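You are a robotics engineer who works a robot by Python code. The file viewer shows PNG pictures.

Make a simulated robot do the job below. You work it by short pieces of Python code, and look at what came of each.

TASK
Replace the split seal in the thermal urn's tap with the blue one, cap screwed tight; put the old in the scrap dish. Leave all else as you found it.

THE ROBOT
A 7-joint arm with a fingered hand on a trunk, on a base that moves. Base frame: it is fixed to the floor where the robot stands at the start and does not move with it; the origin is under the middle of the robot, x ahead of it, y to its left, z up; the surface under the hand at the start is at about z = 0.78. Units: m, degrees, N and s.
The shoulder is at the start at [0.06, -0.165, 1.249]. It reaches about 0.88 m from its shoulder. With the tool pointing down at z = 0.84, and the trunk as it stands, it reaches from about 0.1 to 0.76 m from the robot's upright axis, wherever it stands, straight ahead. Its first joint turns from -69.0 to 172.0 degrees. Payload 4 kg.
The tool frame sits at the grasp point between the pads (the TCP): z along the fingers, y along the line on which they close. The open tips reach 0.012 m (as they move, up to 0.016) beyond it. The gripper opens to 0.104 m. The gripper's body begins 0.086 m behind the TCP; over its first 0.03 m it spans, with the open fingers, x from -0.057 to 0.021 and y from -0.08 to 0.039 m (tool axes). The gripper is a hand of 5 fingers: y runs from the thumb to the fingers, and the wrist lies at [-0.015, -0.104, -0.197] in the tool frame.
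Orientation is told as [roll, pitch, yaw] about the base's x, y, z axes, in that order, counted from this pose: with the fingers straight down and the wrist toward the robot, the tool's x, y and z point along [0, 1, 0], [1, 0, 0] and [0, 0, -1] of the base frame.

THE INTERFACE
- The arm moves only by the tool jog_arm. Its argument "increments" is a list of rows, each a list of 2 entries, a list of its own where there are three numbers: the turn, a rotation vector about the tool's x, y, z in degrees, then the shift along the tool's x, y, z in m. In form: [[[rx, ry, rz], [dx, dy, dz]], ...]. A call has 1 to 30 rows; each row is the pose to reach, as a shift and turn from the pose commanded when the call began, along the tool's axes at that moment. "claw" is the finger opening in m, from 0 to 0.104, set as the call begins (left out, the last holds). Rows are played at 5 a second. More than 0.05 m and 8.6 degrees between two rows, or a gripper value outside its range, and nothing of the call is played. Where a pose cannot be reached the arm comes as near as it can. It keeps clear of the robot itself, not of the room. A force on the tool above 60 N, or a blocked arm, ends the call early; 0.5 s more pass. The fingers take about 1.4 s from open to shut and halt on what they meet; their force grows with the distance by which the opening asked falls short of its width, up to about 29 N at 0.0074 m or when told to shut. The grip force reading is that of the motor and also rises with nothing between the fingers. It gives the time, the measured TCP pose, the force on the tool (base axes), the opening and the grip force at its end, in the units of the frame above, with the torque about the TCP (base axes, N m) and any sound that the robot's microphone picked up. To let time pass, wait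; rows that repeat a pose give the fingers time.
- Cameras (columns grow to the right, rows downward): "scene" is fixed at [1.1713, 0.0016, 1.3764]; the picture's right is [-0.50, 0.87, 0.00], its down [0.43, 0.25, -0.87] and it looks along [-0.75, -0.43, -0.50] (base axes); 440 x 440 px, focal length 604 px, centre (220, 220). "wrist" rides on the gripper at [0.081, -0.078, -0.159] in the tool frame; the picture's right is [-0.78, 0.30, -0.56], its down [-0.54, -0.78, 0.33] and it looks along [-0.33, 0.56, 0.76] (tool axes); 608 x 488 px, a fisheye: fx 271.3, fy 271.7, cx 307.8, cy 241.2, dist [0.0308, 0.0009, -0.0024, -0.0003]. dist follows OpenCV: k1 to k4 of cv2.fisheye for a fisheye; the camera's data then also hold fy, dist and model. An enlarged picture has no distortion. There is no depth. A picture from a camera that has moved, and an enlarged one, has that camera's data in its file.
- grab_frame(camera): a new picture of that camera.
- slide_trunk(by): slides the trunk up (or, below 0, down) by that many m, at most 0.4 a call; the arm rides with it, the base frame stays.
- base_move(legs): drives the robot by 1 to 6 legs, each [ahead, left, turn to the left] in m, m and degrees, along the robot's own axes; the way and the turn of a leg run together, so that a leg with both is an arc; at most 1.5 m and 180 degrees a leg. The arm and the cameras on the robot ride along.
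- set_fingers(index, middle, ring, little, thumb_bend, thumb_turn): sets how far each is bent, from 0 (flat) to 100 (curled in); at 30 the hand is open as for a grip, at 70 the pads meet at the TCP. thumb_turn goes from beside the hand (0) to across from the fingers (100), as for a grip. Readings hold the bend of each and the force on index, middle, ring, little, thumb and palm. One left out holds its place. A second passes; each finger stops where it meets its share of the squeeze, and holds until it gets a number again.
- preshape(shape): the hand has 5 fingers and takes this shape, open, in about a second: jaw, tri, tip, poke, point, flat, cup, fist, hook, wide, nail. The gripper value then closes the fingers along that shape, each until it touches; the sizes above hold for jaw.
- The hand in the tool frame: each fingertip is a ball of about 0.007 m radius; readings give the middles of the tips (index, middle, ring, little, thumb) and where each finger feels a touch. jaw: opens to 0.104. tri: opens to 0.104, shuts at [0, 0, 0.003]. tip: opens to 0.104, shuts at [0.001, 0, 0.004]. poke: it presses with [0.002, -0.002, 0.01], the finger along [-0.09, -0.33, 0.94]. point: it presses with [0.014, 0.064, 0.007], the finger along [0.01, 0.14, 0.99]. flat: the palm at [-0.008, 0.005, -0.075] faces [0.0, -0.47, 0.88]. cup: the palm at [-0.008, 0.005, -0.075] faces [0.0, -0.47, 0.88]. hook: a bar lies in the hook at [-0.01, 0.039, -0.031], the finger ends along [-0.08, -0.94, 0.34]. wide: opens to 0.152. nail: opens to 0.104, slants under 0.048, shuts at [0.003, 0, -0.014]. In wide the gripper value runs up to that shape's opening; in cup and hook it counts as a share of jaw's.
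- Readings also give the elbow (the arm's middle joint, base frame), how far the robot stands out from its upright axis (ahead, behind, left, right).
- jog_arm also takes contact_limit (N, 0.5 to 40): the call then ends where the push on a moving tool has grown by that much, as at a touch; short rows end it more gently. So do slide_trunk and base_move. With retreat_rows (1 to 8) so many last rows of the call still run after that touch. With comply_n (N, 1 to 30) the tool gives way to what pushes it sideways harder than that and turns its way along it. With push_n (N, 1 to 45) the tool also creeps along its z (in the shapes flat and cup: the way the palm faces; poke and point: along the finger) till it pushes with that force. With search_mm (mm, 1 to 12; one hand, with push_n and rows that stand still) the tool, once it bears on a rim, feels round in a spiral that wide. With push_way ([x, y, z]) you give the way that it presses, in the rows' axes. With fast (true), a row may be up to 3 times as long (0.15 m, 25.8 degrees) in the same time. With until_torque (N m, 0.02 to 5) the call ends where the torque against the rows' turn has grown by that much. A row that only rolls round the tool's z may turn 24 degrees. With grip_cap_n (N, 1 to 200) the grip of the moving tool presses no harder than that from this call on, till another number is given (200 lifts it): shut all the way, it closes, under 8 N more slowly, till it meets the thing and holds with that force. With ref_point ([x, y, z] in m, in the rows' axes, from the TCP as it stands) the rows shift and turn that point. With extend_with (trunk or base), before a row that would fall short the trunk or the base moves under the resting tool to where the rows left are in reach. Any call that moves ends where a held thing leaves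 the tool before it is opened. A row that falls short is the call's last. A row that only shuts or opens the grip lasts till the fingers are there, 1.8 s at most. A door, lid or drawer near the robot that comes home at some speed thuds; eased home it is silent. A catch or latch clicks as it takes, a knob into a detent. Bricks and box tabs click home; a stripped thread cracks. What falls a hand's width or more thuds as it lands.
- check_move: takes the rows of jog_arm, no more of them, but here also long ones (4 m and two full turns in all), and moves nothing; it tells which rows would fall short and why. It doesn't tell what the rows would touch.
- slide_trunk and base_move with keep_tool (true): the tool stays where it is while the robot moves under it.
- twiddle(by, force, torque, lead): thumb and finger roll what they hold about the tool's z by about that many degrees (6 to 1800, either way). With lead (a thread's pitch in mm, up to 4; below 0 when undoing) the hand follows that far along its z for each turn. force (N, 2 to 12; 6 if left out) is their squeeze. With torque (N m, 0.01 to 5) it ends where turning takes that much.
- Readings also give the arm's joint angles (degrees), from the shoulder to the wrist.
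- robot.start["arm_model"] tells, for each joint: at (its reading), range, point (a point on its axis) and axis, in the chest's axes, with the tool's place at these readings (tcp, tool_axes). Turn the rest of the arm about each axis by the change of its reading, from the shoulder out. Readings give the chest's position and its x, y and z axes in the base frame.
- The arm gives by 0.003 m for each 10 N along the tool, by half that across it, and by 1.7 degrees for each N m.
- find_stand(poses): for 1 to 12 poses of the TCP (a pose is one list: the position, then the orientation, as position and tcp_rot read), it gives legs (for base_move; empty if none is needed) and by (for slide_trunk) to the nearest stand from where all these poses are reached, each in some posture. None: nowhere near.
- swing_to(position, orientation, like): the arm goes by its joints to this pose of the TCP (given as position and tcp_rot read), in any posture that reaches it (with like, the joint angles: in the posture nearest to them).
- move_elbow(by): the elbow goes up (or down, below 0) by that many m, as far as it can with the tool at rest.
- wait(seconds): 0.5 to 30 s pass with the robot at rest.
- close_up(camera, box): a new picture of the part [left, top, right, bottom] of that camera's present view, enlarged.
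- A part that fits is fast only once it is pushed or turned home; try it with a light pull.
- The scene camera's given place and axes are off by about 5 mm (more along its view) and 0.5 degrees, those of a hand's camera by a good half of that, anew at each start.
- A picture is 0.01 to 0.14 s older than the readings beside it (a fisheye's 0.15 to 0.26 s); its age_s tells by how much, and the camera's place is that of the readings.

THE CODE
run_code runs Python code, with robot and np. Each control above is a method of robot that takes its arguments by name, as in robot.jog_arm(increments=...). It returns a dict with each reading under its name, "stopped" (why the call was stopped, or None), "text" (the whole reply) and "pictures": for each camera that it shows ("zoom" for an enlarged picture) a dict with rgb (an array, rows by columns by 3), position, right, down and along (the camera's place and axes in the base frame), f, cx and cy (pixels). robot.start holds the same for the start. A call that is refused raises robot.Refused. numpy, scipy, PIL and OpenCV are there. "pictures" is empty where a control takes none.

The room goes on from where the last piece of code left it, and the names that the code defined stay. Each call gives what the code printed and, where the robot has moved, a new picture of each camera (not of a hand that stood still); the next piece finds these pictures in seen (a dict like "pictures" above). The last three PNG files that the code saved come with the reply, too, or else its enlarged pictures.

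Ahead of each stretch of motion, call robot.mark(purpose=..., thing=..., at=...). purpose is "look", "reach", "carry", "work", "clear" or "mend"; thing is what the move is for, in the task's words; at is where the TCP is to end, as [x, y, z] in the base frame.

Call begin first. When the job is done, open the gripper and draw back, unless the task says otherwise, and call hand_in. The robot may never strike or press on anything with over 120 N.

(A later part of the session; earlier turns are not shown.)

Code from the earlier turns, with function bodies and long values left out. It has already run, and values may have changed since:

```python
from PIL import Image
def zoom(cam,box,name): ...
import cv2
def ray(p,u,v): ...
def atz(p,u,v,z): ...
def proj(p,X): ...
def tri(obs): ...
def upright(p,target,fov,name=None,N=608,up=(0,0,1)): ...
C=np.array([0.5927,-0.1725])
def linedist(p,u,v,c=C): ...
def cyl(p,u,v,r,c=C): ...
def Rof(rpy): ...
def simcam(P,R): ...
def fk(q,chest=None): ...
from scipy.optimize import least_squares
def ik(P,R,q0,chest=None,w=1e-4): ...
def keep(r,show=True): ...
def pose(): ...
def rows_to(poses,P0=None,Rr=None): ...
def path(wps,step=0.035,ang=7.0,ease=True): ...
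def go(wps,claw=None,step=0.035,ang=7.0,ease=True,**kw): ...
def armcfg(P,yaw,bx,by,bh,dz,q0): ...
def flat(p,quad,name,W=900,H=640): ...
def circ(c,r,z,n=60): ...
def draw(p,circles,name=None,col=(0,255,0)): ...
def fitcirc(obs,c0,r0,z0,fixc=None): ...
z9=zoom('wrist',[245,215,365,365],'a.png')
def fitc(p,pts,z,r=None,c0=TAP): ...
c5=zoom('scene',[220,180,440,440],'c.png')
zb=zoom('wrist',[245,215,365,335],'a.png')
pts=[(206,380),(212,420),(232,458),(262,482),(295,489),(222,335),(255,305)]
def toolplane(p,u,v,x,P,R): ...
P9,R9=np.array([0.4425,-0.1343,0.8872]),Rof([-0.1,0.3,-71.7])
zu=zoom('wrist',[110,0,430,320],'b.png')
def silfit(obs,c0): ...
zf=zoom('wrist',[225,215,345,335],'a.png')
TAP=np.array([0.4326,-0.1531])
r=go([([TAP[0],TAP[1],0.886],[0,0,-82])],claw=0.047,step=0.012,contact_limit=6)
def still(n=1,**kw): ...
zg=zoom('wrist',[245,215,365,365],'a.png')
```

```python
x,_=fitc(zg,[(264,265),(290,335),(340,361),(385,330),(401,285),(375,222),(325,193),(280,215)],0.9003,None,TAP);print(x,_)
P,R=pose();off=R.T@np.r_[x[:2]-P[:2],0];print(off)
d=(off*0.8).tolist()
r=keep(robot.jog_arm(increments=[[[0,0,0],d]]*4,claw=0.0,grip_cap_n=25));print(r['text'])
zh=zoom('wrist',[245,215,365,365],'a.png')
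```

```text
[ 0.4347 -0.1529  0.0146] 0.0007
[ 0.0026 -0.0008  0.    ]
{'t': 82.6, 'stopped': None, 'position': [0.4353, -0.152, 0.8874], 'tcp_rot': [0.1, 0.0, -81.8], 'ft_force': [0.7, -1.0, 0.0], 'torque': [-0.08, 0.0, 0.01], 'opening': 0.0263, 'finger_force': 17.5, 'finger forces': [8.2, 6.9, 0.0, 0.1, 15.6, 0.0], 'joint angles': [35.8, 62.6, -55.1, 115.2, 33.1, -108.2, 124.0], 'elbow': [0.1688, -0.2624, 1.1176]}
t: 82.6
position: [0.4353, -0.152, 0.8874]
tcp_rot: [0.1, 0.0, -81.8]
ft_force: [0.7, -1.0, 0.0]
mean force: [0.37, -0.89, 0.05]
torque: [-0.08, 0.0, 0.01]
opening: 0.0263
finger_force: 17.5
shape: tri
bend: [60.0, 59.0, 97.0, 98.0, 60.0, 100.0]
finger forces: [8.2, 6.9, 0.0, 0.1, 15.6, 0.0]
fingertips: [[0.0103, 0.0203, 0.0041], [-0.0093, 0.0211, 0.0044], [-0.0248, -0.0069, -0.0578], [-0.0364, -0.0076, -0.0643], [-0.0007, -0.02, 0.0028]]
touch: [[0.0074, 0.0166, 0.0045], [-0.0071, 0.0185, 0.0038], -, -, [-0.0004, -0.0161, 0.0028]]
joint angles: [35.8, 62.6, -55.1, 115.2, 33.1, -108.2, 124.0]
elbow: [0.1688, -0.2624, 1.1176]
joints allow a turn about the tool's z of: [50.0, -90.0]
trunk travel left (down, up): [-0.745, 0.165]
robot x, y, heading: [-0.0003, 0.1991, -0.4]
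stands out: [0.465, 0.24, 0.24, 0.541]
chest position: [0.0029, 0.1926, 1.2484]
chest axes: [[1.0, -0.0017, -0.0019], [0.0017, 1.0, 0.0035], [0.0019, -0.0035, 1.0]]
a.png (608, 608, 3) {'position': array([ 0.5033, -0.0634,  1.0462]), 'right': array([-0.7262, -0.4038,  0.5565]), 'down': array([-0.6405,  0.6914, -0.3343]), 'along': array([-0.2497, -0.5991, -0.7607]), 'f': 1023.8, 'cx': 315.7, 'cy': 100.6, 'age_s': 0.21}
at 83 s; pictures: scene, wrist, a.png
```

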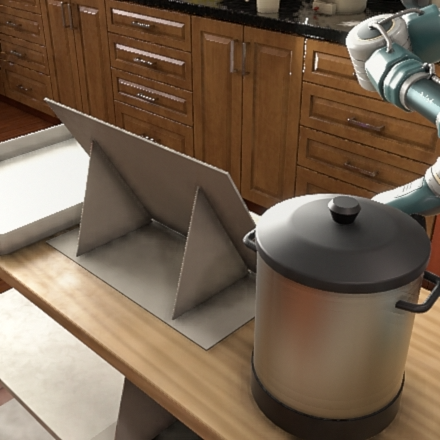

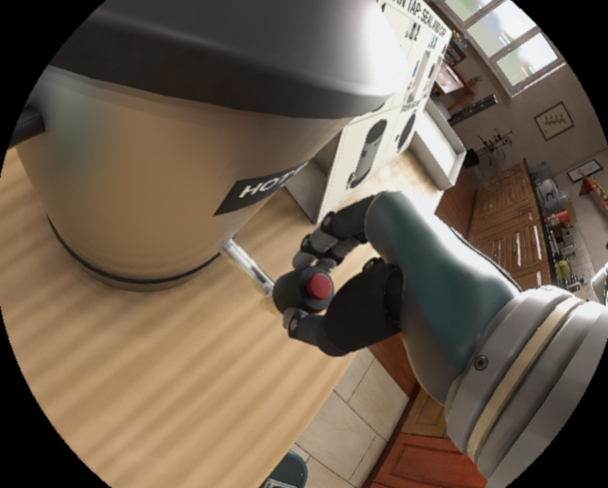

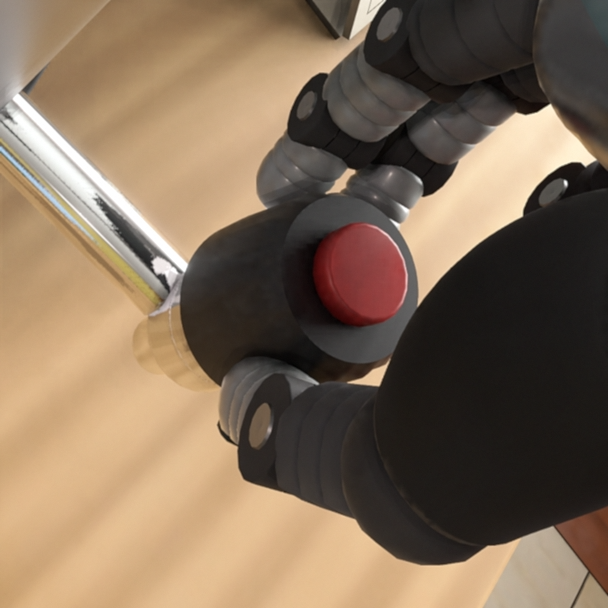

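```python
robot.mark(purpose='work',thing="tap's cap",at=[0.434,-0.153,0.887])
REF=[-0.0005,0.0009,0]
def stroke(deg,dz,fr=(0.08,0.25,0.5,0.75,0.93,1.0),**kw):
    rows=[[[0,0,deg*f],[0,0,dz*f]] for f in fr]
    return keep(robot.jog_arm(increments=rows,ref_point=REF,**kw))
r=stroke(-57,-0.0005,fr=(0.04,0.12,0.24,0.4,0.58,0.76,0.92,1.0),until_torque=0.8);print(r['text'])
zi=zoom('wrist',[245,215,365,365],'a.png')
c6=zoom('scene',[220,180,440,440],'c.png')
Image.fromarray(np.hstack([c5['rgb'],c6['rgb']])).save('c.png')
```

```text
{'t': 84.9, 'stopped': None, 'position': [0.4329, -0.1521, 0.8873], 'tcp_rot': [-0.2, 0.0, -24.9], 'ft_force': [-1.3, 0.3, -0.8], 'torque': [-0.06, -0.03, -0.03], 'opening': 0.0229, 'finger_force': 17.8, 'finger forces': [8.6, 9.6, 0.0, 0.0, 17.5, 0.1], 'joint angles': [29.7, 82.6, -58.8, 123.2, 27.9, -61.0, 84.3], 'elbow': [0.0992, -0.3084, 1.2037]}
t: 84.9
position: [0.4329, -0.1521, 0.8873]
tcp_rot: [-0.2, 0.0, -24.9]
ft_force: [-1.3, 0.3, -0.8]
torque: [-0.06, -0.03, -0.03]
opening: 0.0229
finger_force: 17.8
shape: tri
bend: [61.0, 59.0, 100.0, 100.0, 62.0, 100.0]
finger forces: [8.6, 9.6, 0.0, 0.0, 17.5, 0.1]
fingertips: [[0.0106, 0.0178, 0.0037], [-0.0077, 0.0221, 0.0046], [-0.0249, -0.0039, -0.0655], [-0.0375, -0.0064, -0.0703], [-0.0015, -0.0212, 0.003]]
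touch: [[0.0066, 0.0151, 0.0043], [-0.0058, 0.0177, 0.0042], -, -, [-0.001, -0.0163, 0.0028]]
joint angles: [29.7, 82.6, -58.8, 123.2, 27.9, -61.0, 84.3]
elbow: [0.0992, -0.3084, 1.2037]
joints allow a turn about the tool's z of: [110.0, -40.0]
trunk travel left (down, up): [-0.745, 0.165]
robot x, y, heading: [-0.0003, 0.1991, -0.4]
stands out: [0.488, 0.24, 0.24, 0.575]
chest position: [0.0024, 0.1921, 1.2492]
chest axes: [[1.0, -0.0018, -0.0012], [0.0018, 1.0, 0.0038], [0.0012, -0.0038, 1.0]]
a.png (608, 608, 3) {'position': array([ 0.3982, -0.0439,  1.0468]), 'right': array([-0.0579, -0.8258,  0.561 ]), 'down': array([-0.9305, -0.1591, -0.33  ]), 'along': array([ 0.3619, -0.5411, -0.7592]), 'f': 1023.8, 'cx': 315.7, 'cy': 100.6, 'age_s': 0.222}
c.png (440, 440, 3) {'position': array([1.1713, 0.0016, 1.3764]), 'right': array([-0.4952,  0.8688,  0.    ]), 'down': array([ 0.4309,  0.2456, -0.8683]), 'along': array([-0.7544, -0.43  , -0.496 ]), 'f': 1022.9, 'cx': 67.7, 'cy': 67.7, 'age_s': 0.1}
at 85 s; pictures: scene, wrist, a.png, c.png
```

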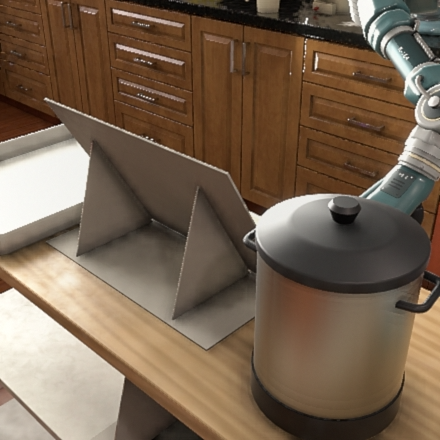

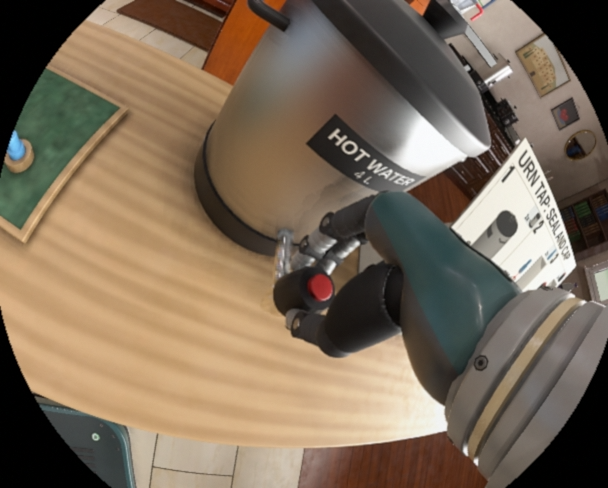

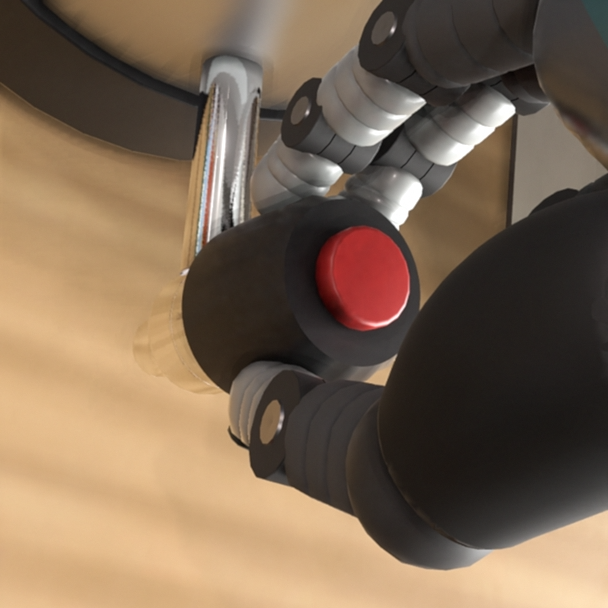

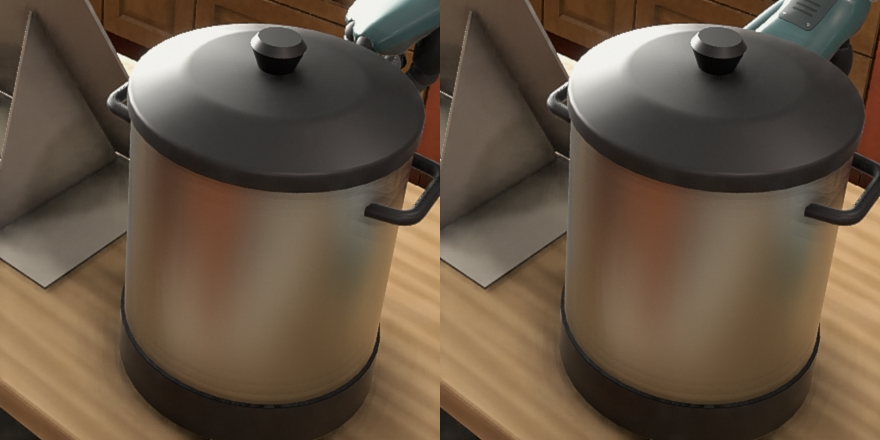

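```python
def back(deg,dz,claw=0.045):
    rows=[[[0,0,0],[0,0,0]]]+[[[0,0,deg*f],[0,0,dz*f]] for f in (0.18,0.52,0.85,1.0)]
    return keep(robot.jog_arm(increments=rows,ref_point=REF,claw=claw),False)
def turn(deg,dz,cap=18,fr=(0.12,0.36,0.64,0.88,1.0,1.0,1.0),**kw):
    rows=[[[0,0,0],[0,0,0]]]+[[[0,0,deg*f],[0,0,dz*f]] for f in fr]
    r=keep(robot.jog_arm(increments=rows,ref_point=REF,claw=0.0,grip_cap_n=cap,**kw),False)
    print({k:r.get(k) for k in ('t','stopped','position','tcp_rot','mean force','torque','opening','finger forces')},[r['fingertips'][i] for i in (0,1,4)],[l for l in r['text'].split('\n') if 'sound' in l or 'heard' in l or 'reach' in l])
    return r
def redblob(p):
    im=p['rgb'].astype(int);m=((im[...,0]>1.7*im[...,1])&(im[...,0]>1.6*im[...,2])&(im[...,0]>60)&(im[...,1]<1.3*im[...,2]+10)).astype(np.uint8)
    n,l,s,ce=cv2.connectedComponentsWithStats(m);i=1+np.argmax(s[1:,4]);return ce[i].round(1),s[i,4]
def quiet(box=[245,215,365,365]):
    return robot.close_up(camera='wrist',box=box)['pictures']['zoom']
print(redblob(zh),redblob(zi))
ims=[]
for k in range(2):
    back(57,0.0008)
    r=turn(-57,-0.0013,until_torque=0.6)
    z=quiet();ims.append(z['rgb']);print(redblob(z))
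    if r['stopped']:break
Image.fromarray(np.hstack(ims)).save('a.png')
```

```text
(array([360.1, 274.1]), np.int32(7035)) (array([362.9, 276.3]), np.int32(7410))
{'t': 90.1, 'stopped': None, 'position': [0.4334, -0.1523, 0.8864], 'tcp_rot': [-0.2, -0.2, -24.9], 'mean force': [1.49, 1.38, -0.61], 'torque': [0.01, -0.02, -0.01], 'opening': 0.0246, 'finger forces': [8.1, 7.7, 0.0, 0.0, 15.5, 0.0]} [[0.0086, 0.0177, 0.0036], [-0.0091, 0.0211, 0.0043], [0.0013, -0.0205, 0.003]] []
(array([363.8, 276.7]), np.int32(7428))
{'t': 95.0, 'stopped': None, 'position': [0.4323, -0.1523, 0.8864], 'tcp_rot': [-0.2, -0.1, -24.9], 'mean force': [-1.28, 0.39, 0.1], 'torque': [0.02, 0.02, -0.06], 'opening': 0.028, 'finger forces': [7.3, 9.5, 0.0, 0.1, 16.1, 0.1]} [[0.008, 0.0216, 0.0046], [-0.0082, 0.0218, 0.0042], [0.001, -0.0201, 0.0025]] []
(array([361.9, 273.5]), np.int32(7386))
at 95 s; pictures: scene, wrist, a.png
```

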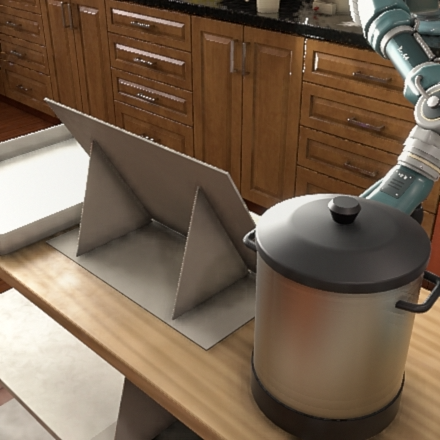

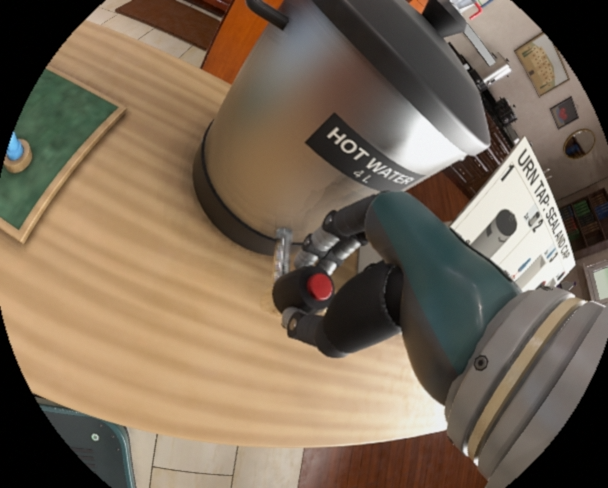

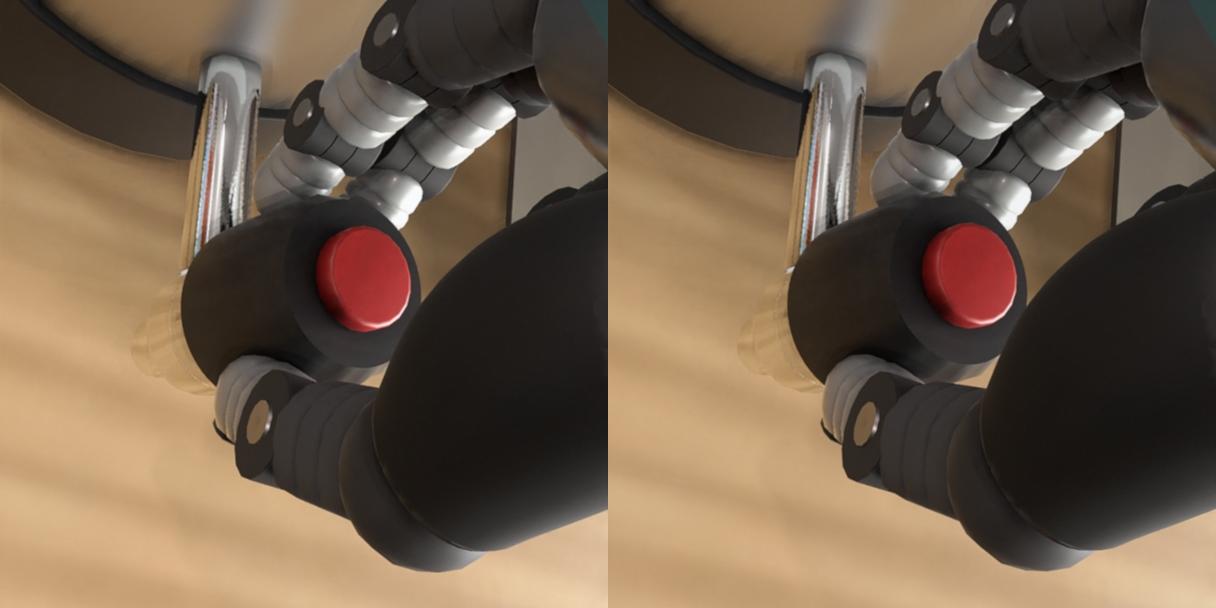

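```python
r=keep(robot.jog_arm(increments=[[[0,0,0],[0,0,-d]] for d in (0.001,0.002,0.003,0.004,0.004,0.004)],contact_limit=2.5));print(r['text'])
zj=zoom('wrist',[245,215,365,365],'a.png');print(redblob(zj))
```

```text
{'t': 96.2, 'stopped': "stopped in row 3: the force on the tool changed by as much as was asked; the commanded pose now lies on the row's line, as far along as the tool got", 'position': [0.4324, -0.1524, 0.8867], 'tcp_rot': [-0.2, -0.1, -25.0], 'ft_force': [-2.1, 1.4, 0.2], 'torque': [0.02, 0.03, 0.0], 'opening': 0.0273, 'finger_force': 17.7, 'finger forces': [7.0, 9.2, 0.0, 0.0, 16.2, 0.0], 'joint angles': [28.5, 82.4, -57.9, 122.8, 27.6, -60.7, 84.2], 'elbow': [0.1, -0.3016, 1.2022]}
t: 96.2
position: [0.4324, -0.1524, 0.8867]
tcp_rot: [-0.2, -0.1, -25.0]
ft_force: [-2.1, 1.4, 0.2]
torque: [0.02, 0.03, 0.0]
opening: 0.0273
finger_force: 17.7
shape: tri
bend: [60.0, 60.0, 100.0, 100.0, 59.0, 100.0]
finger forces: [7.0, 9.2, 0.0, 0.0, 16.2, 0.0]
fingertips: [[0.008, 0.0216, 0.0046], [-0.0082, 0.0218, 0.0042], [-0.0255, -0.0043, -0.0644], [-0.037, -0.0062, -0.0697], [0.001, -0.0201, 0.0025]]
touch: [[0.006, 0.017, 0.0038], [-0.0071, 0.0166, 0.0041], -, -, [0.0005, -0.017, 0.0025]]
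joint angles: [28.5, 82.4, -57.9, 122.8, 27.6, -60.7, 84.2]
elbow: [0.1, -0.3016, 1.2022]
joints allow a turn about the tool's z of: [110.0, -40.0]
trunk travel left (down, up): [-0.747, 0.163]
robot x, y, heading: [-0.0004, 0.1991, -0.4]
stands out: [0.487, 0.24, 0.24, 0.575]
chest position: [0.0019, 0.1908, 1.2519]
chest axes: [[1.0, -0.0017, -0.0012], [0.0017, 1.0, 0.0036], [0.0012, -0.0036, 1.0]]
stopped in row 3: the force on the tool changed by as much as was asked; the commanded pose now lies on the row's line, as far along as the tool got
a.png (608, 608, 3) {'position': array([ 0.3974, -0.0458,  1.0461]), 'right': array([-0.0569, -0.8258,  0.5611]), 'down': array([-0.9305, -0.1598, -0.3295]), 'along': array([ 0.3618, -0.5408, -0.7594]), 'f': 1023.8, 'cx': 315.7, 'cy': 100.6, 'age_s': 0.222}
(array([361. , 274.3]), np.int32(7400))
at 96 s; pictures: scene, wrist, a.png
```

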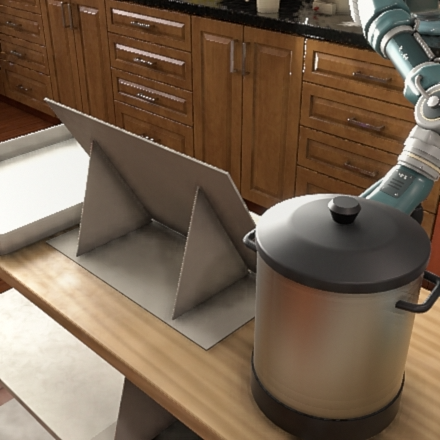

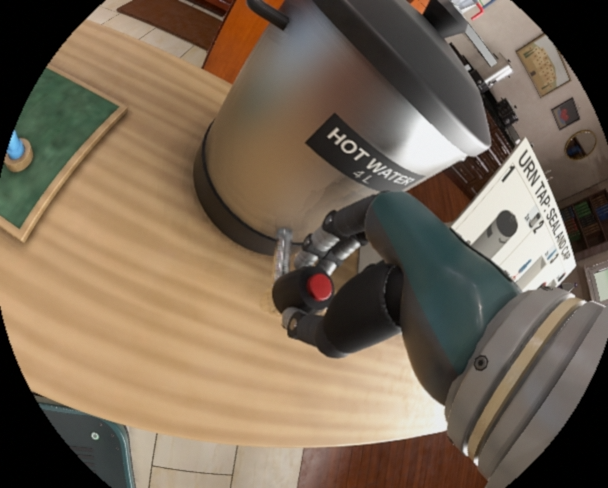

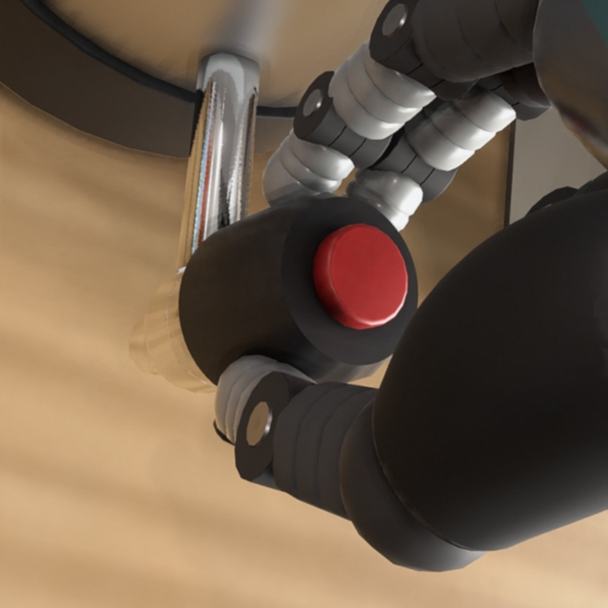

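```python
ims=[]
dzb=0.0
for k in range(2):
    back(57,dzb)
    r=turn(-57,-0.0022,until_torque=0.6);dzb=0.0018
    z=quiet();ims.append(z['rgb']);print(redblob(z))
    if r['stopped']:break
Image.fromarray(np.hstack(ims)).save('a.png')
```

```text
{'t': 101.1, 'stopped': None, 'position': [0.4328, -0.1535, 0.887], 'tcp_rot': [-0.4, 0.0, -24.9], 'mean force': [1.05, 1.25, -2.94], 'torque': [-0.02, -0.03, -0.03], 'opening': 0.0256, 'finger forces': [7.2, 8.8, 0.1, 0.0, 16.3, 0.1]} [[0.0088, 0.0203, 0.0038], [-0.0092, 0.021, 0.0041], [0.0006, -0.0208, 0.0031]] []
(array([359. , 272.2]), np.int32(7254))
{'t': 106.0, 'stopped': None, 'position': [0.4322, -0.152, 0.8883], 'tcp_rot': [-0.3, -0.1, -25.0], 'mean force': [-0.41, 0.44, -2.35], 'torque': [-0.01, 0.02, -0.02], 'opening': 0.026, 'finger forces': [7.5, 9.4, 0.0, 0.1, 15.2, 0.0]} [[0.0087, 0.0198, 0.004], [-0.0101, 0.0198, 0.0044], [0.0004, -0.0206, 0.0029]] []
(array([356.6, 276.3]), np.int32(7379))
at 106 s; pictures: scene, wrist, a.png
```

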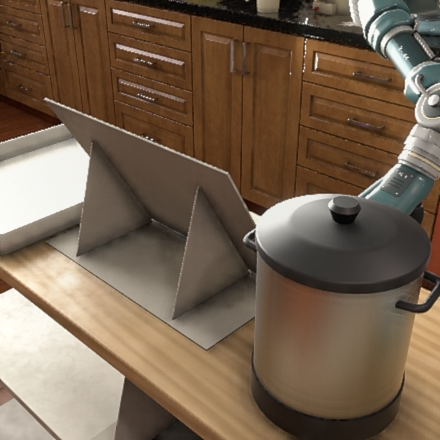

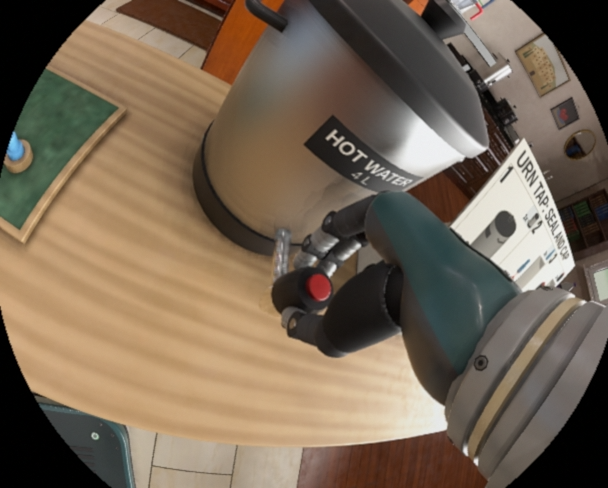

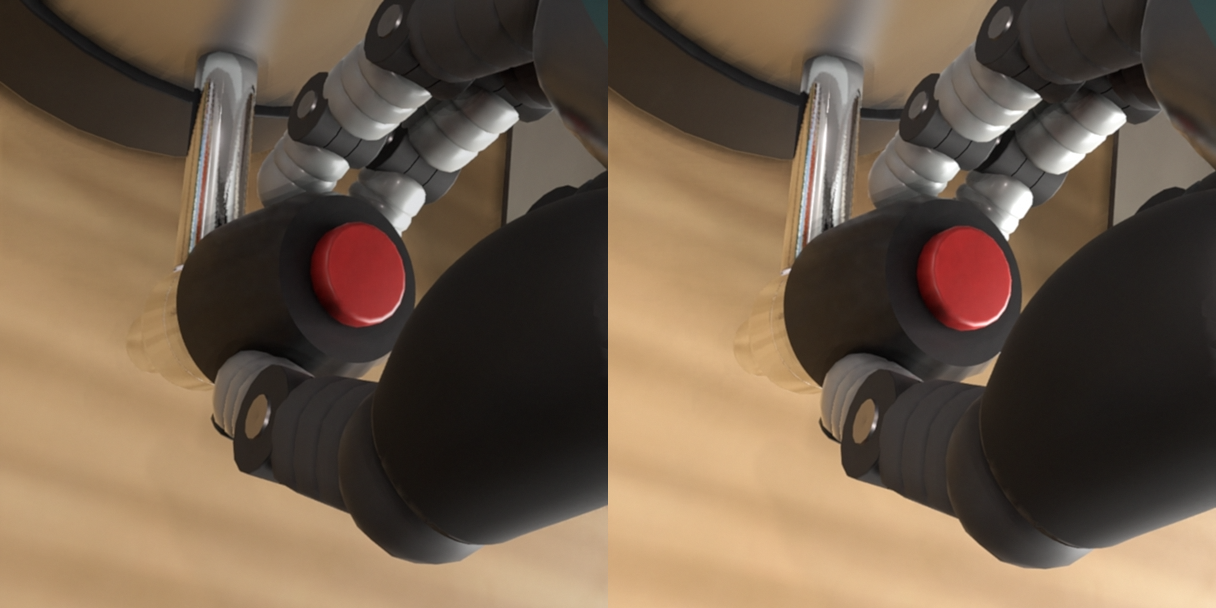

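```python
ims=[]
for k in range(3):
    back(57,0.002)
    r=turn(-57,-0.0023,until_torque=0.6)
    z=quiet();ims.append(z['rgb']);print(redblob(z))
    if r['stopped'] or r['mean force'][2]>-1.1:break
Image.fromarray(np.hstack(ims)).save('a.png')
```

```text
{'t': 111.2, 'stopped': None, 'position': [0.4335, -0.1521, 0.8872], 'tcp_rot': [-0.3, 0.1, -24.8], 'mean force': [0.8, 1.55, -2.66], 'torque': [-0.03, 0.02, -0.06], 'opening': 0.025, 'finger forces': [7.5, 9.2, 0.0, 0.1, 17.3, 0.0]} [[0.0092, 0.0192, 0.0039], [-0.008, 0.0211, 0.0049], [0.0015, -0.0209, 0.0033]] []
(array([359.3, 274.6]), np.int32(7296))
{'t': 116.3, 'stopped': None, 'position': [0.4329, -0.1524, 0.8888], 'tcp_rot': [-0.3, 0.1, -24.7], 'mean force': [-1.82, 0.16, -2.88], 'torque': [-0.04, -0.02, -0.04], 'opening': 0.0263, 'finger forces': [7.4, 8.7, 0.0, 0.0, 16.3, 0.0]} [[0.0079, 0.0197, 0.0042], [-0.0088, 0.0207, 0.0044], [-0.0003, -0.022, 0.0037]] []
(array([358.3, 276.7]), np.int32(7291))
{'t': 121.2, 'stopped': None, 'position': [0.4326, -0.1525, 0.8887], 'tcp_rot': [0.0, 0.1, -24.8], 'mean force': [2.27, 1.09, -4.22], 'torque': [0.01, -0.01, 0.0], 'opening': 0.0265, 'finger forces': [8.2, 9.1, 0.1, 0.0, 15.5, 0.0]} [[0.0083, 0.0189, 0.0036], [-0.0095, 0.0205, 0.0043], [0.0001, -0.0212, 0.0031]] []
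(array([360. , 276.5]), np.int32(7402))
at 121 s; pictures: scene, wrist, a.png
```

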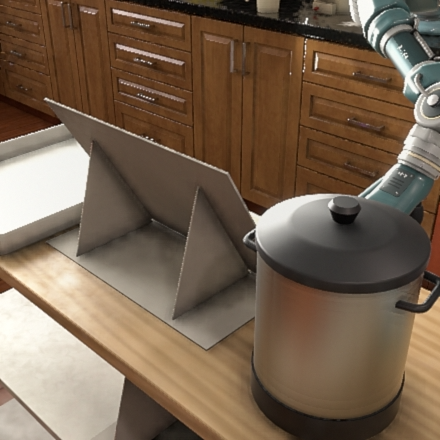

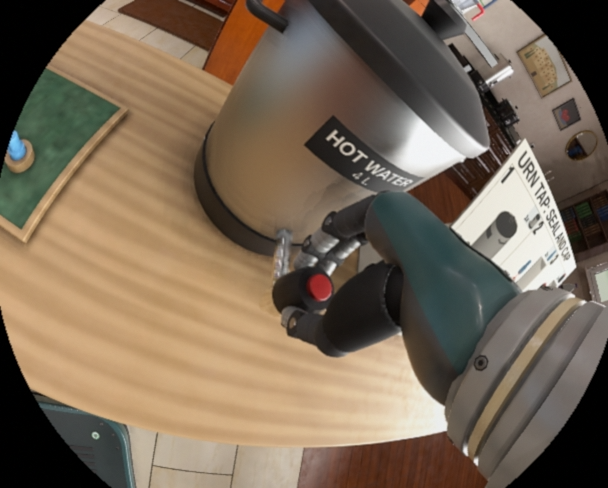

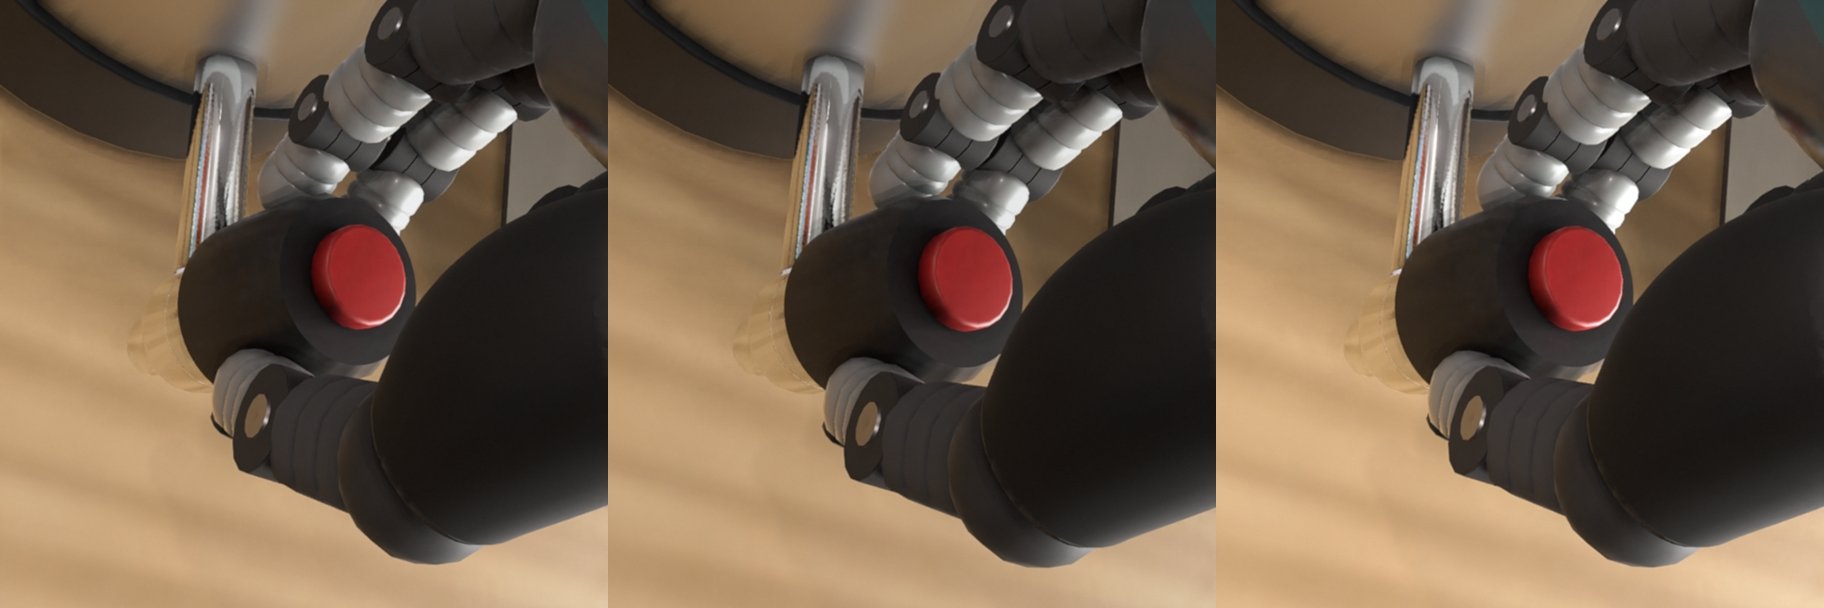

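```python
zk=quiet()
def crop(im,b,s=4):return cv2.resize(im[b[1]:b[3],b[0]:b[2]],None,fx=s,fy=s,interpolation=cv2.INTER_CUBIC)
b_=(115,230,235,400)
Image.fromarray(np.hstack([crop(zi['rgb'],b_),crop(zj['rgb'],b_),crop(zk['rgb'],b_)])).save('a.png')
def edge(im,row):
    g=im[row-3:row+4,150:210].astype(float).mean(axis=(0,2));d=np.diff(g);i=np.argmin(d);w=-d[i-2:i+3];return 150+i+0.5+((np.arange(-2,3)*w).sum()/w.sum())
for n,z in (('1',zi),('3',zj),('8',zk)):
    ref=cv2.cvtColor(zi['rgb'],cv2.COLOR_RGB2GRAY).astype(np.float32);g=cv2.cvtColor(z['rgb'],cv2.COLOR_RGB2GRAY).astype(np.float32)
    m=cv2.matchTemplate(g[30:230,150:280],ref[45:215,170:255],cv2.TM_CCOEFF_NORMED);_,v,_,l=cv2.minMaxLoc(m)
    print(n,edge(z['rgb'],305),redblob(z),'pipe shift',l[0]-20,l[1]-15,v)
zl=zoom('wrist',[255,260,315,320],'b.png')
```

```text
1 181.33930399181168 (array([362.9, 276.3]), np.int32(7410)) pipe shift 0 0 1.0
3 177.9875 (array([361. , 274.3]), np.int32(7400)) pipe shift -3 -3 0.9832158088684082
8 178.37242562929063 (array([360.3, 276.3]), np.int32(7330)) pipe shift -5 1 0.9875756502151489
b.png (608, 608, 3) {'position': array([ 0.3964, -0.0458,  1.0485]), 'right': array([-0.0569, -0.8282,  0.5575]), 'down': array([-0.9304, -0.1585, -0.3304]), 'along': array([ 0.362 , -0.5376, -0.7616]), 'f': 2268.1, 'cx': 502.0, 'cy': -116.5, 'age_s': 0.197}
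at 121 s; pictures: a.png, b.png
```

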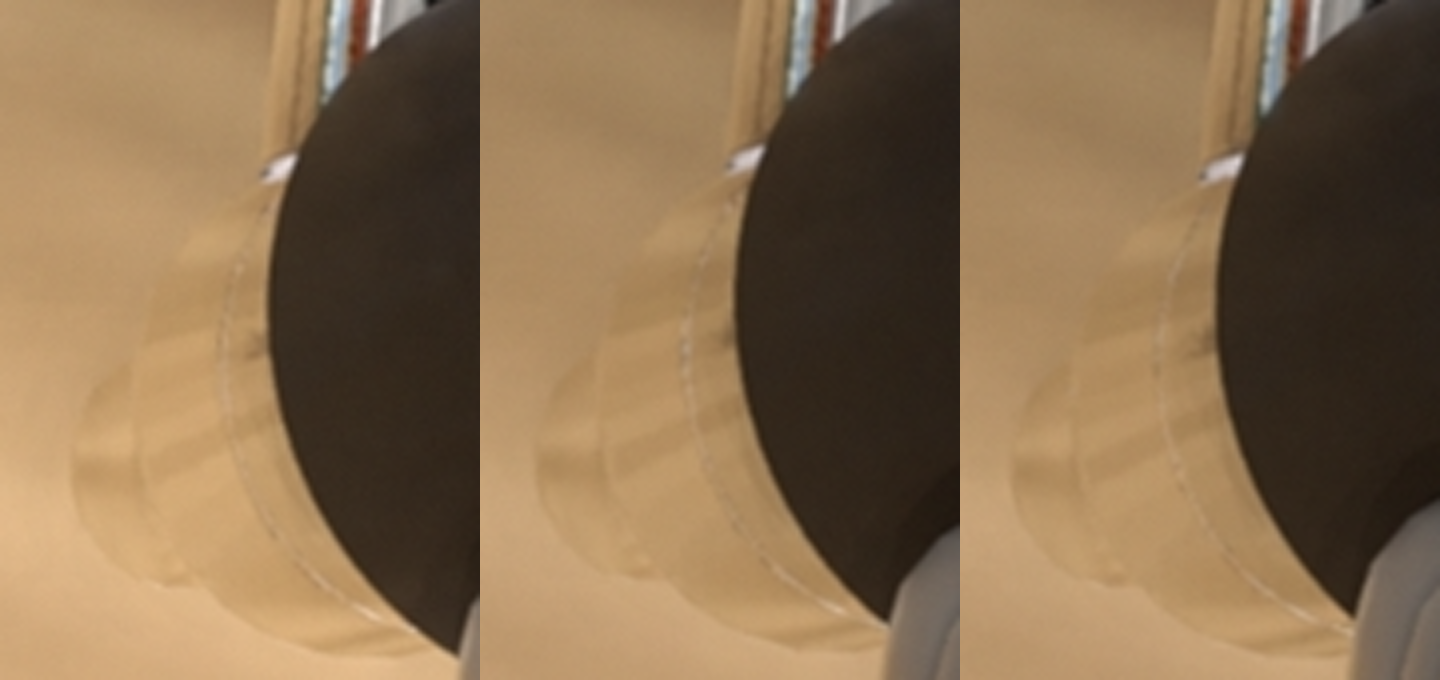

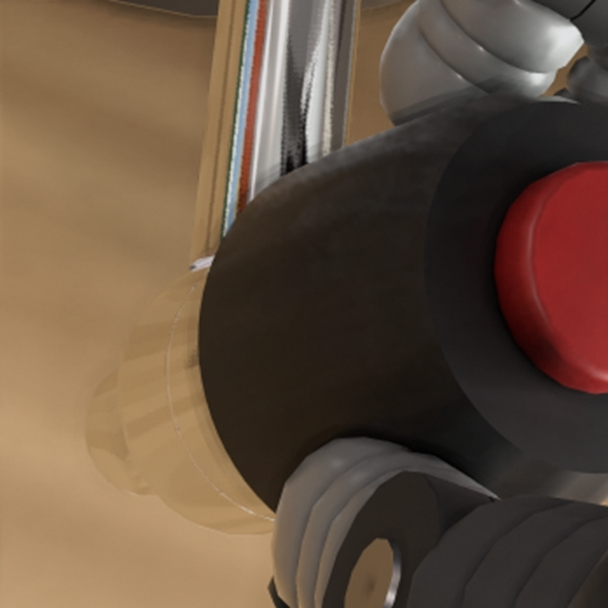

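```python
ims=[]
NS=8
for k in range(4):
    back(57,0.0022)
    r=turn(-57,-0.0023,until_torque=0.6);NS+=1
    z=quiet();ims.append(crop(z['rgb'],b_));print(NS,redblob(z))
    if r['stopped'] or r['mean force'][2]>-1.1:break
Image.fromarray(np.hstack(ims)).save('a.png')
```

```text
{'t': 126.4, 'stopped': None, 'position': [0.4337, -0.1527, 0.8876], 'tcp_rot': [-0.5, -0.2, -24.9], 'mean force': [1.62, -0.93, -1.68], 'torque': [-0.03, -0.02, 0.0], 'opening': 0.0256, 'finger forces': [7.6, 9.8, 0.0, 0.0, 15.0, 0.0]} [[0.0102, 0.0201, 0.004], [-0.009, 0.0203, 0.0046], [0.0013, -0.0219, 0.0029]] []
9 (array([356.2, 274.6]), np.int32(7358))
{'t': 131.7, 'stopped': None, 'position': [0.4335, -0.1518, 0.888], 'tcp_rot': [0.0, 0.1, -24.9], 'mean force': [2.74, 1.05, -3.32], 'torque': [0.01, -0.03, -0.01], 'opening': 0.0264, 'finger forces': [8.5, 7.7, 0.0, 0.0, 14.8, 0.0]} [[0.0093, 0.02, 0.0046], [-0.0091, 0.0222, 0.004], [0.0021, -0.0192, 0.0032]] []
10 (array([363.9, 273.4]), np.int32(7340))
{'t': 137.3, 'stopped': None, 'position': [0.4327, -0.1514, 0.8904], 'tcp_rot': [-0.3, 0.2, -25.0], 'mean force': [-0.9, -1.4, -1.87], 'torque': [-0.02, 0.02, 0.01], 'opening': 0.0263, 'finger forces': [8.8, 8.0, 0.0, 0.0, 16.5, 0.0]} [[0.01, 0.0184, 0.004], [-0.009, 0.0201, 0.0034], [-0.0001, -0.0218, 0.0033]] []
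11 (array([355.6, 277.2]), np.int32(7326))
{'t': 142.7, 'stopped': None, 'position': [0.4344, -0.1503, 0.8893], 'tcp_rot': [0.0, 0.3, -24.9], 'mean force': [1.62, 1.98, -4.14], 'torque': [-0.01, 0.02, -0.01], 'opening': 0.0248, 'finger forces': [8.5, 7.3, 0.1, 0.0, 16.1, 0.0]} [[0.0084, 0.0187, 0.0043], [-0.0104, 0.0218, 0.0046], [0.0002, -0.0206, 0.0027]] []
12 (array([363.6, 279.7]), np.int32(7248))
at 143 s; pictures: scene, wrist, a.png
```

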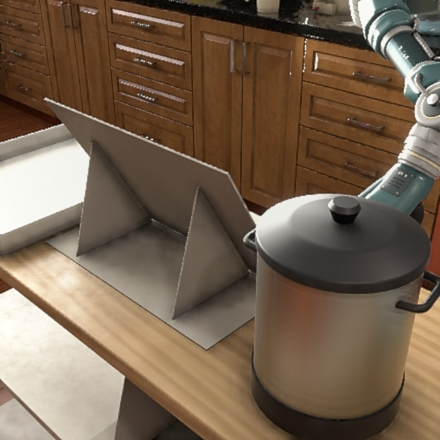

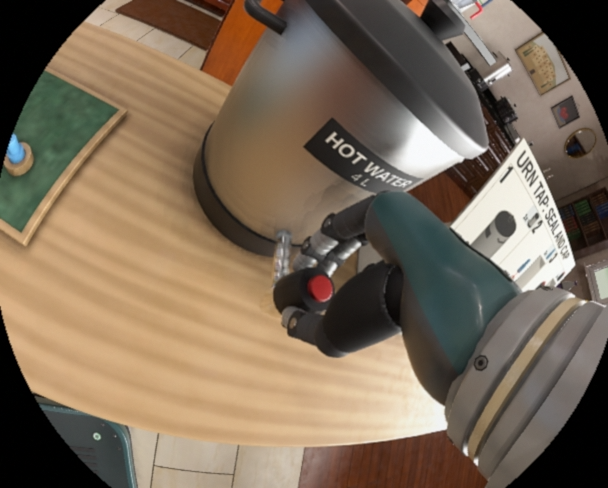

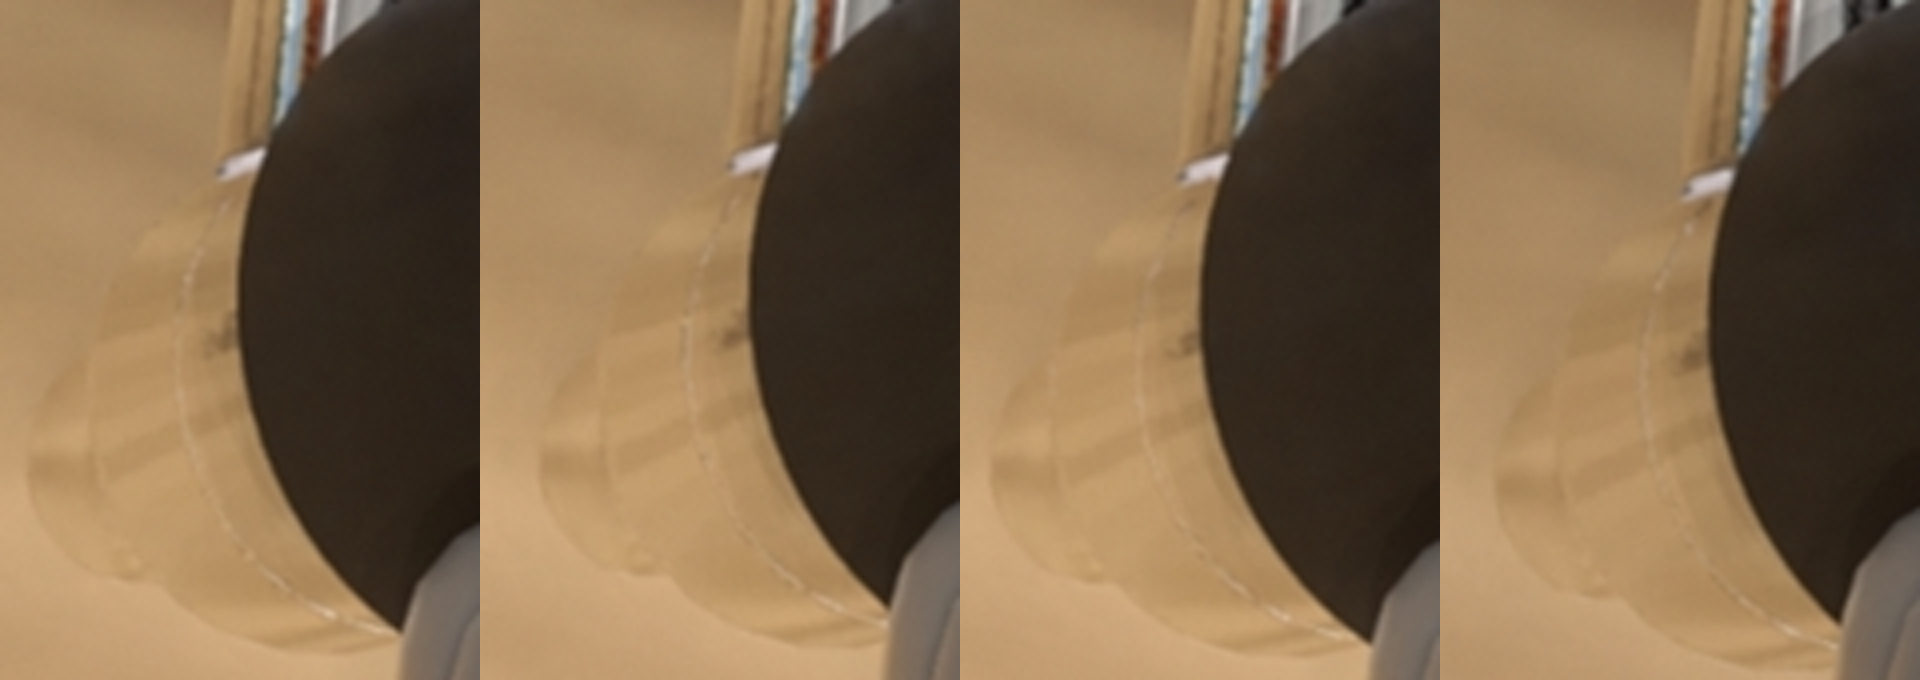

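```python
ims=[]
TOT=12*57
for k in range(3):
    back(60 if k==0 else 70,0.002,claw=0.042)
    r=turn(-70,-0.0022,fr=(0.12,0.38,0.68,0.91,1.0,1.0,1.0),until_torque=0.6);TOT+=70
    z=quiet();ims.append(z['rgb']);print(TOT,redblob(z))
    if r['stopped'] or r['mean force'][2]>-1.1 or np.hypot(*r['mean force'][:2])>4:break
Image.fromarray(np.hstack(ims)).save('a.png')
```

```text
{'t': 149.1, 'stopped': None, 'position': [0.4331, -0.1525, 0.8892], 'tcp_rot': [-0.3, 0.0, -14.7], 'mean force': [0.72, 2.07, -0.4], 'torque': [-0.05, 0.0, -0.01], 'opening': 0.0251, 'finger forces': [8.7, 8.3, 0.1, 0.0, 16.8, 0.0]} [[0.0095, 0.0194, 0.0039], [-0.0092, 0.0199, 0.004], [0.0011, -0.0225, 0.0034]] []
754 (array([360.1, 278.8]), np.int32(7643))
at 149 s; pictures: scene, wrist, a.png
```

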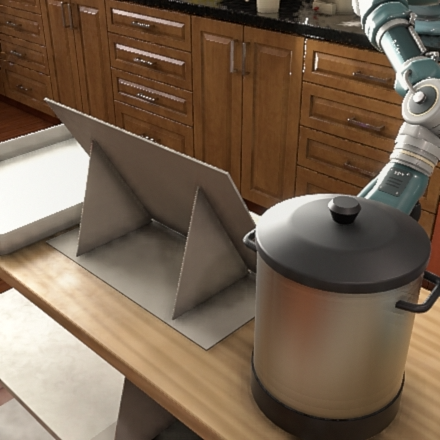

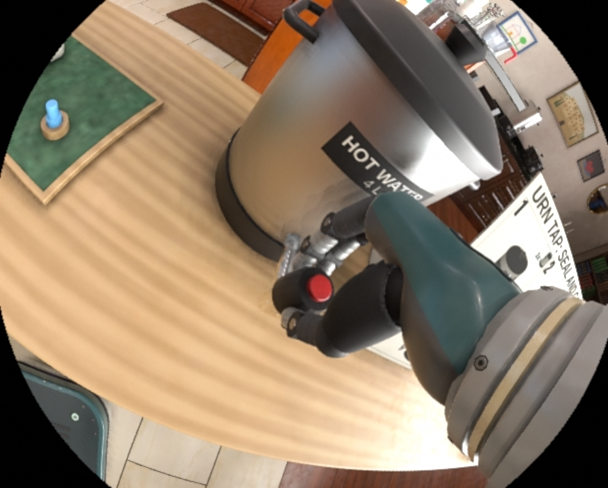

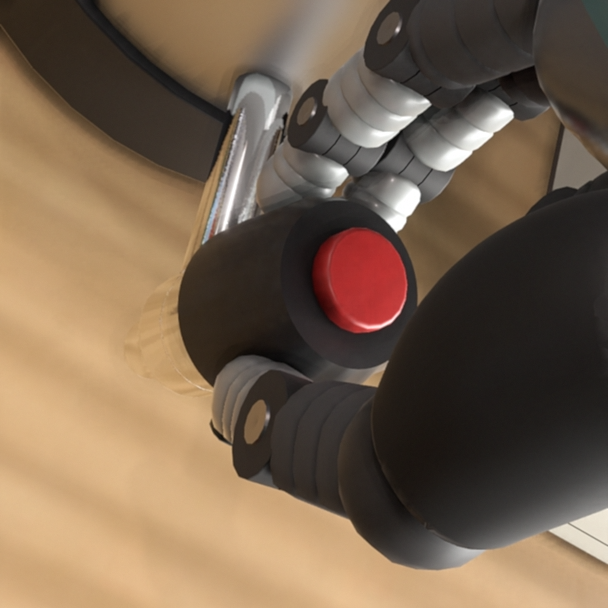

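```python
PC0=pose()[0].copy()
robot.mark(purpose='carry',thing="tap's cap",at=[0.47,0.0,0.80])
r=keep(robot.jog_arm(increments=[[[0,0,0],[0,0,-d]] for d in (0.003,0.007,0.012,0.02,0.03,0.04)],contact_limit=3.5));print(r['text'])
zm=zoom('wrist',[215,225,345,355],'a.png')
```

```text
{'t': 150.1, 'stopped': "stopped in row 2: the force on the tool changed by as much as was asked; the commanded pose now lies on the row's line, as far along as the tool got", 'position': [0.4353, -0.1526, 0.8901], 'tcp_rot': [-0.4, 0.0, -14.9], 'ft_force': [-1.1, -0.5, -1.0], 'torque': [-0.02, 0.02, -0.05], 'opening': 0.0243, 'finger_force': 18.0, 'finger forces': [7.9, 8.7, 0.0, 0.0, 16.8, 0.1], 'joint angles': [19.7, 84.8, -49.3, 122.0, 30.2, -51.7, 73.9], 'elbow': [0.088, -0.3057, 1.2158]}
t: 150.1
position: [0.4353, -0.1526, 0.8901]
tcp_rot: [-0.4, 0.0, -14.9]
ft_force: [-1.1, -0.5, -1.0]
torque: [-0.02, 0.02, -0.05]
opening: 0.0243
finger_force: 18.0
shape: tri
bend: [61.0, 60.0, 100.0, 100.0, 59.0, 100.0]
finger forces: [7.9, 8.7, 0.0, 0.0, 16.8, 0.1]
fingertips: [[0.0094, 0.0175, 0.0032], [-0.0092, 0.0199, 0.004], [-0.0257, -0.0052, -0.0651], [-0.0366, -0.0047, -0.0709], [0.0011, -0.0225, 0.0034]]
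touch: [[0.0071, 0.0146, 0.0041], [-0.0071, 0.0172, 0.0036], -, -, [-0.0013, -0.0165, 0.0028]]
joint angles: [19.7, 84.8, -49.3, 122.0, 30.2, -51.7, 73.9]
elbow: [0.088, -0.3057, 1.2158]
joints allow a turn about the tool's z of: [120.0, -30.0]
trunk travel left (down, up): [-0.747, 0.163]
robot x, y, heading: [-0.0004, 0.1991, -0.4]
stands out: [0.49, 0.24, 0.24, 0.577]
chest position: [0.002, 0.1921, 1.2518]
chest axes: [[1.0, -0.0021, -0.0013], [0.0021, 1.0, 0.004], [0.0013, -0.004, 1.0]]
stopped in row 2: the force on the tool changed by as much as was asked; the commanded pose now lies on the row's line, as far along as the tool got
a.png (608, 608, 3) {'position': array([ 0.3787, -0.0553,  1.0491]), 'right': array([ 0.0869, -0.8225,  0.562 ]), 'down': array([-0.8889, -0.3187, -0.3289]), 'along': array([ 0.4497, -0.471 , -0.759 ]), 'f': 1164.2, 'cx': 437.8, 'cy': 71.9, 'age_s': 0.211}
at 150 s; pictures: scene, wrist, a.png
```

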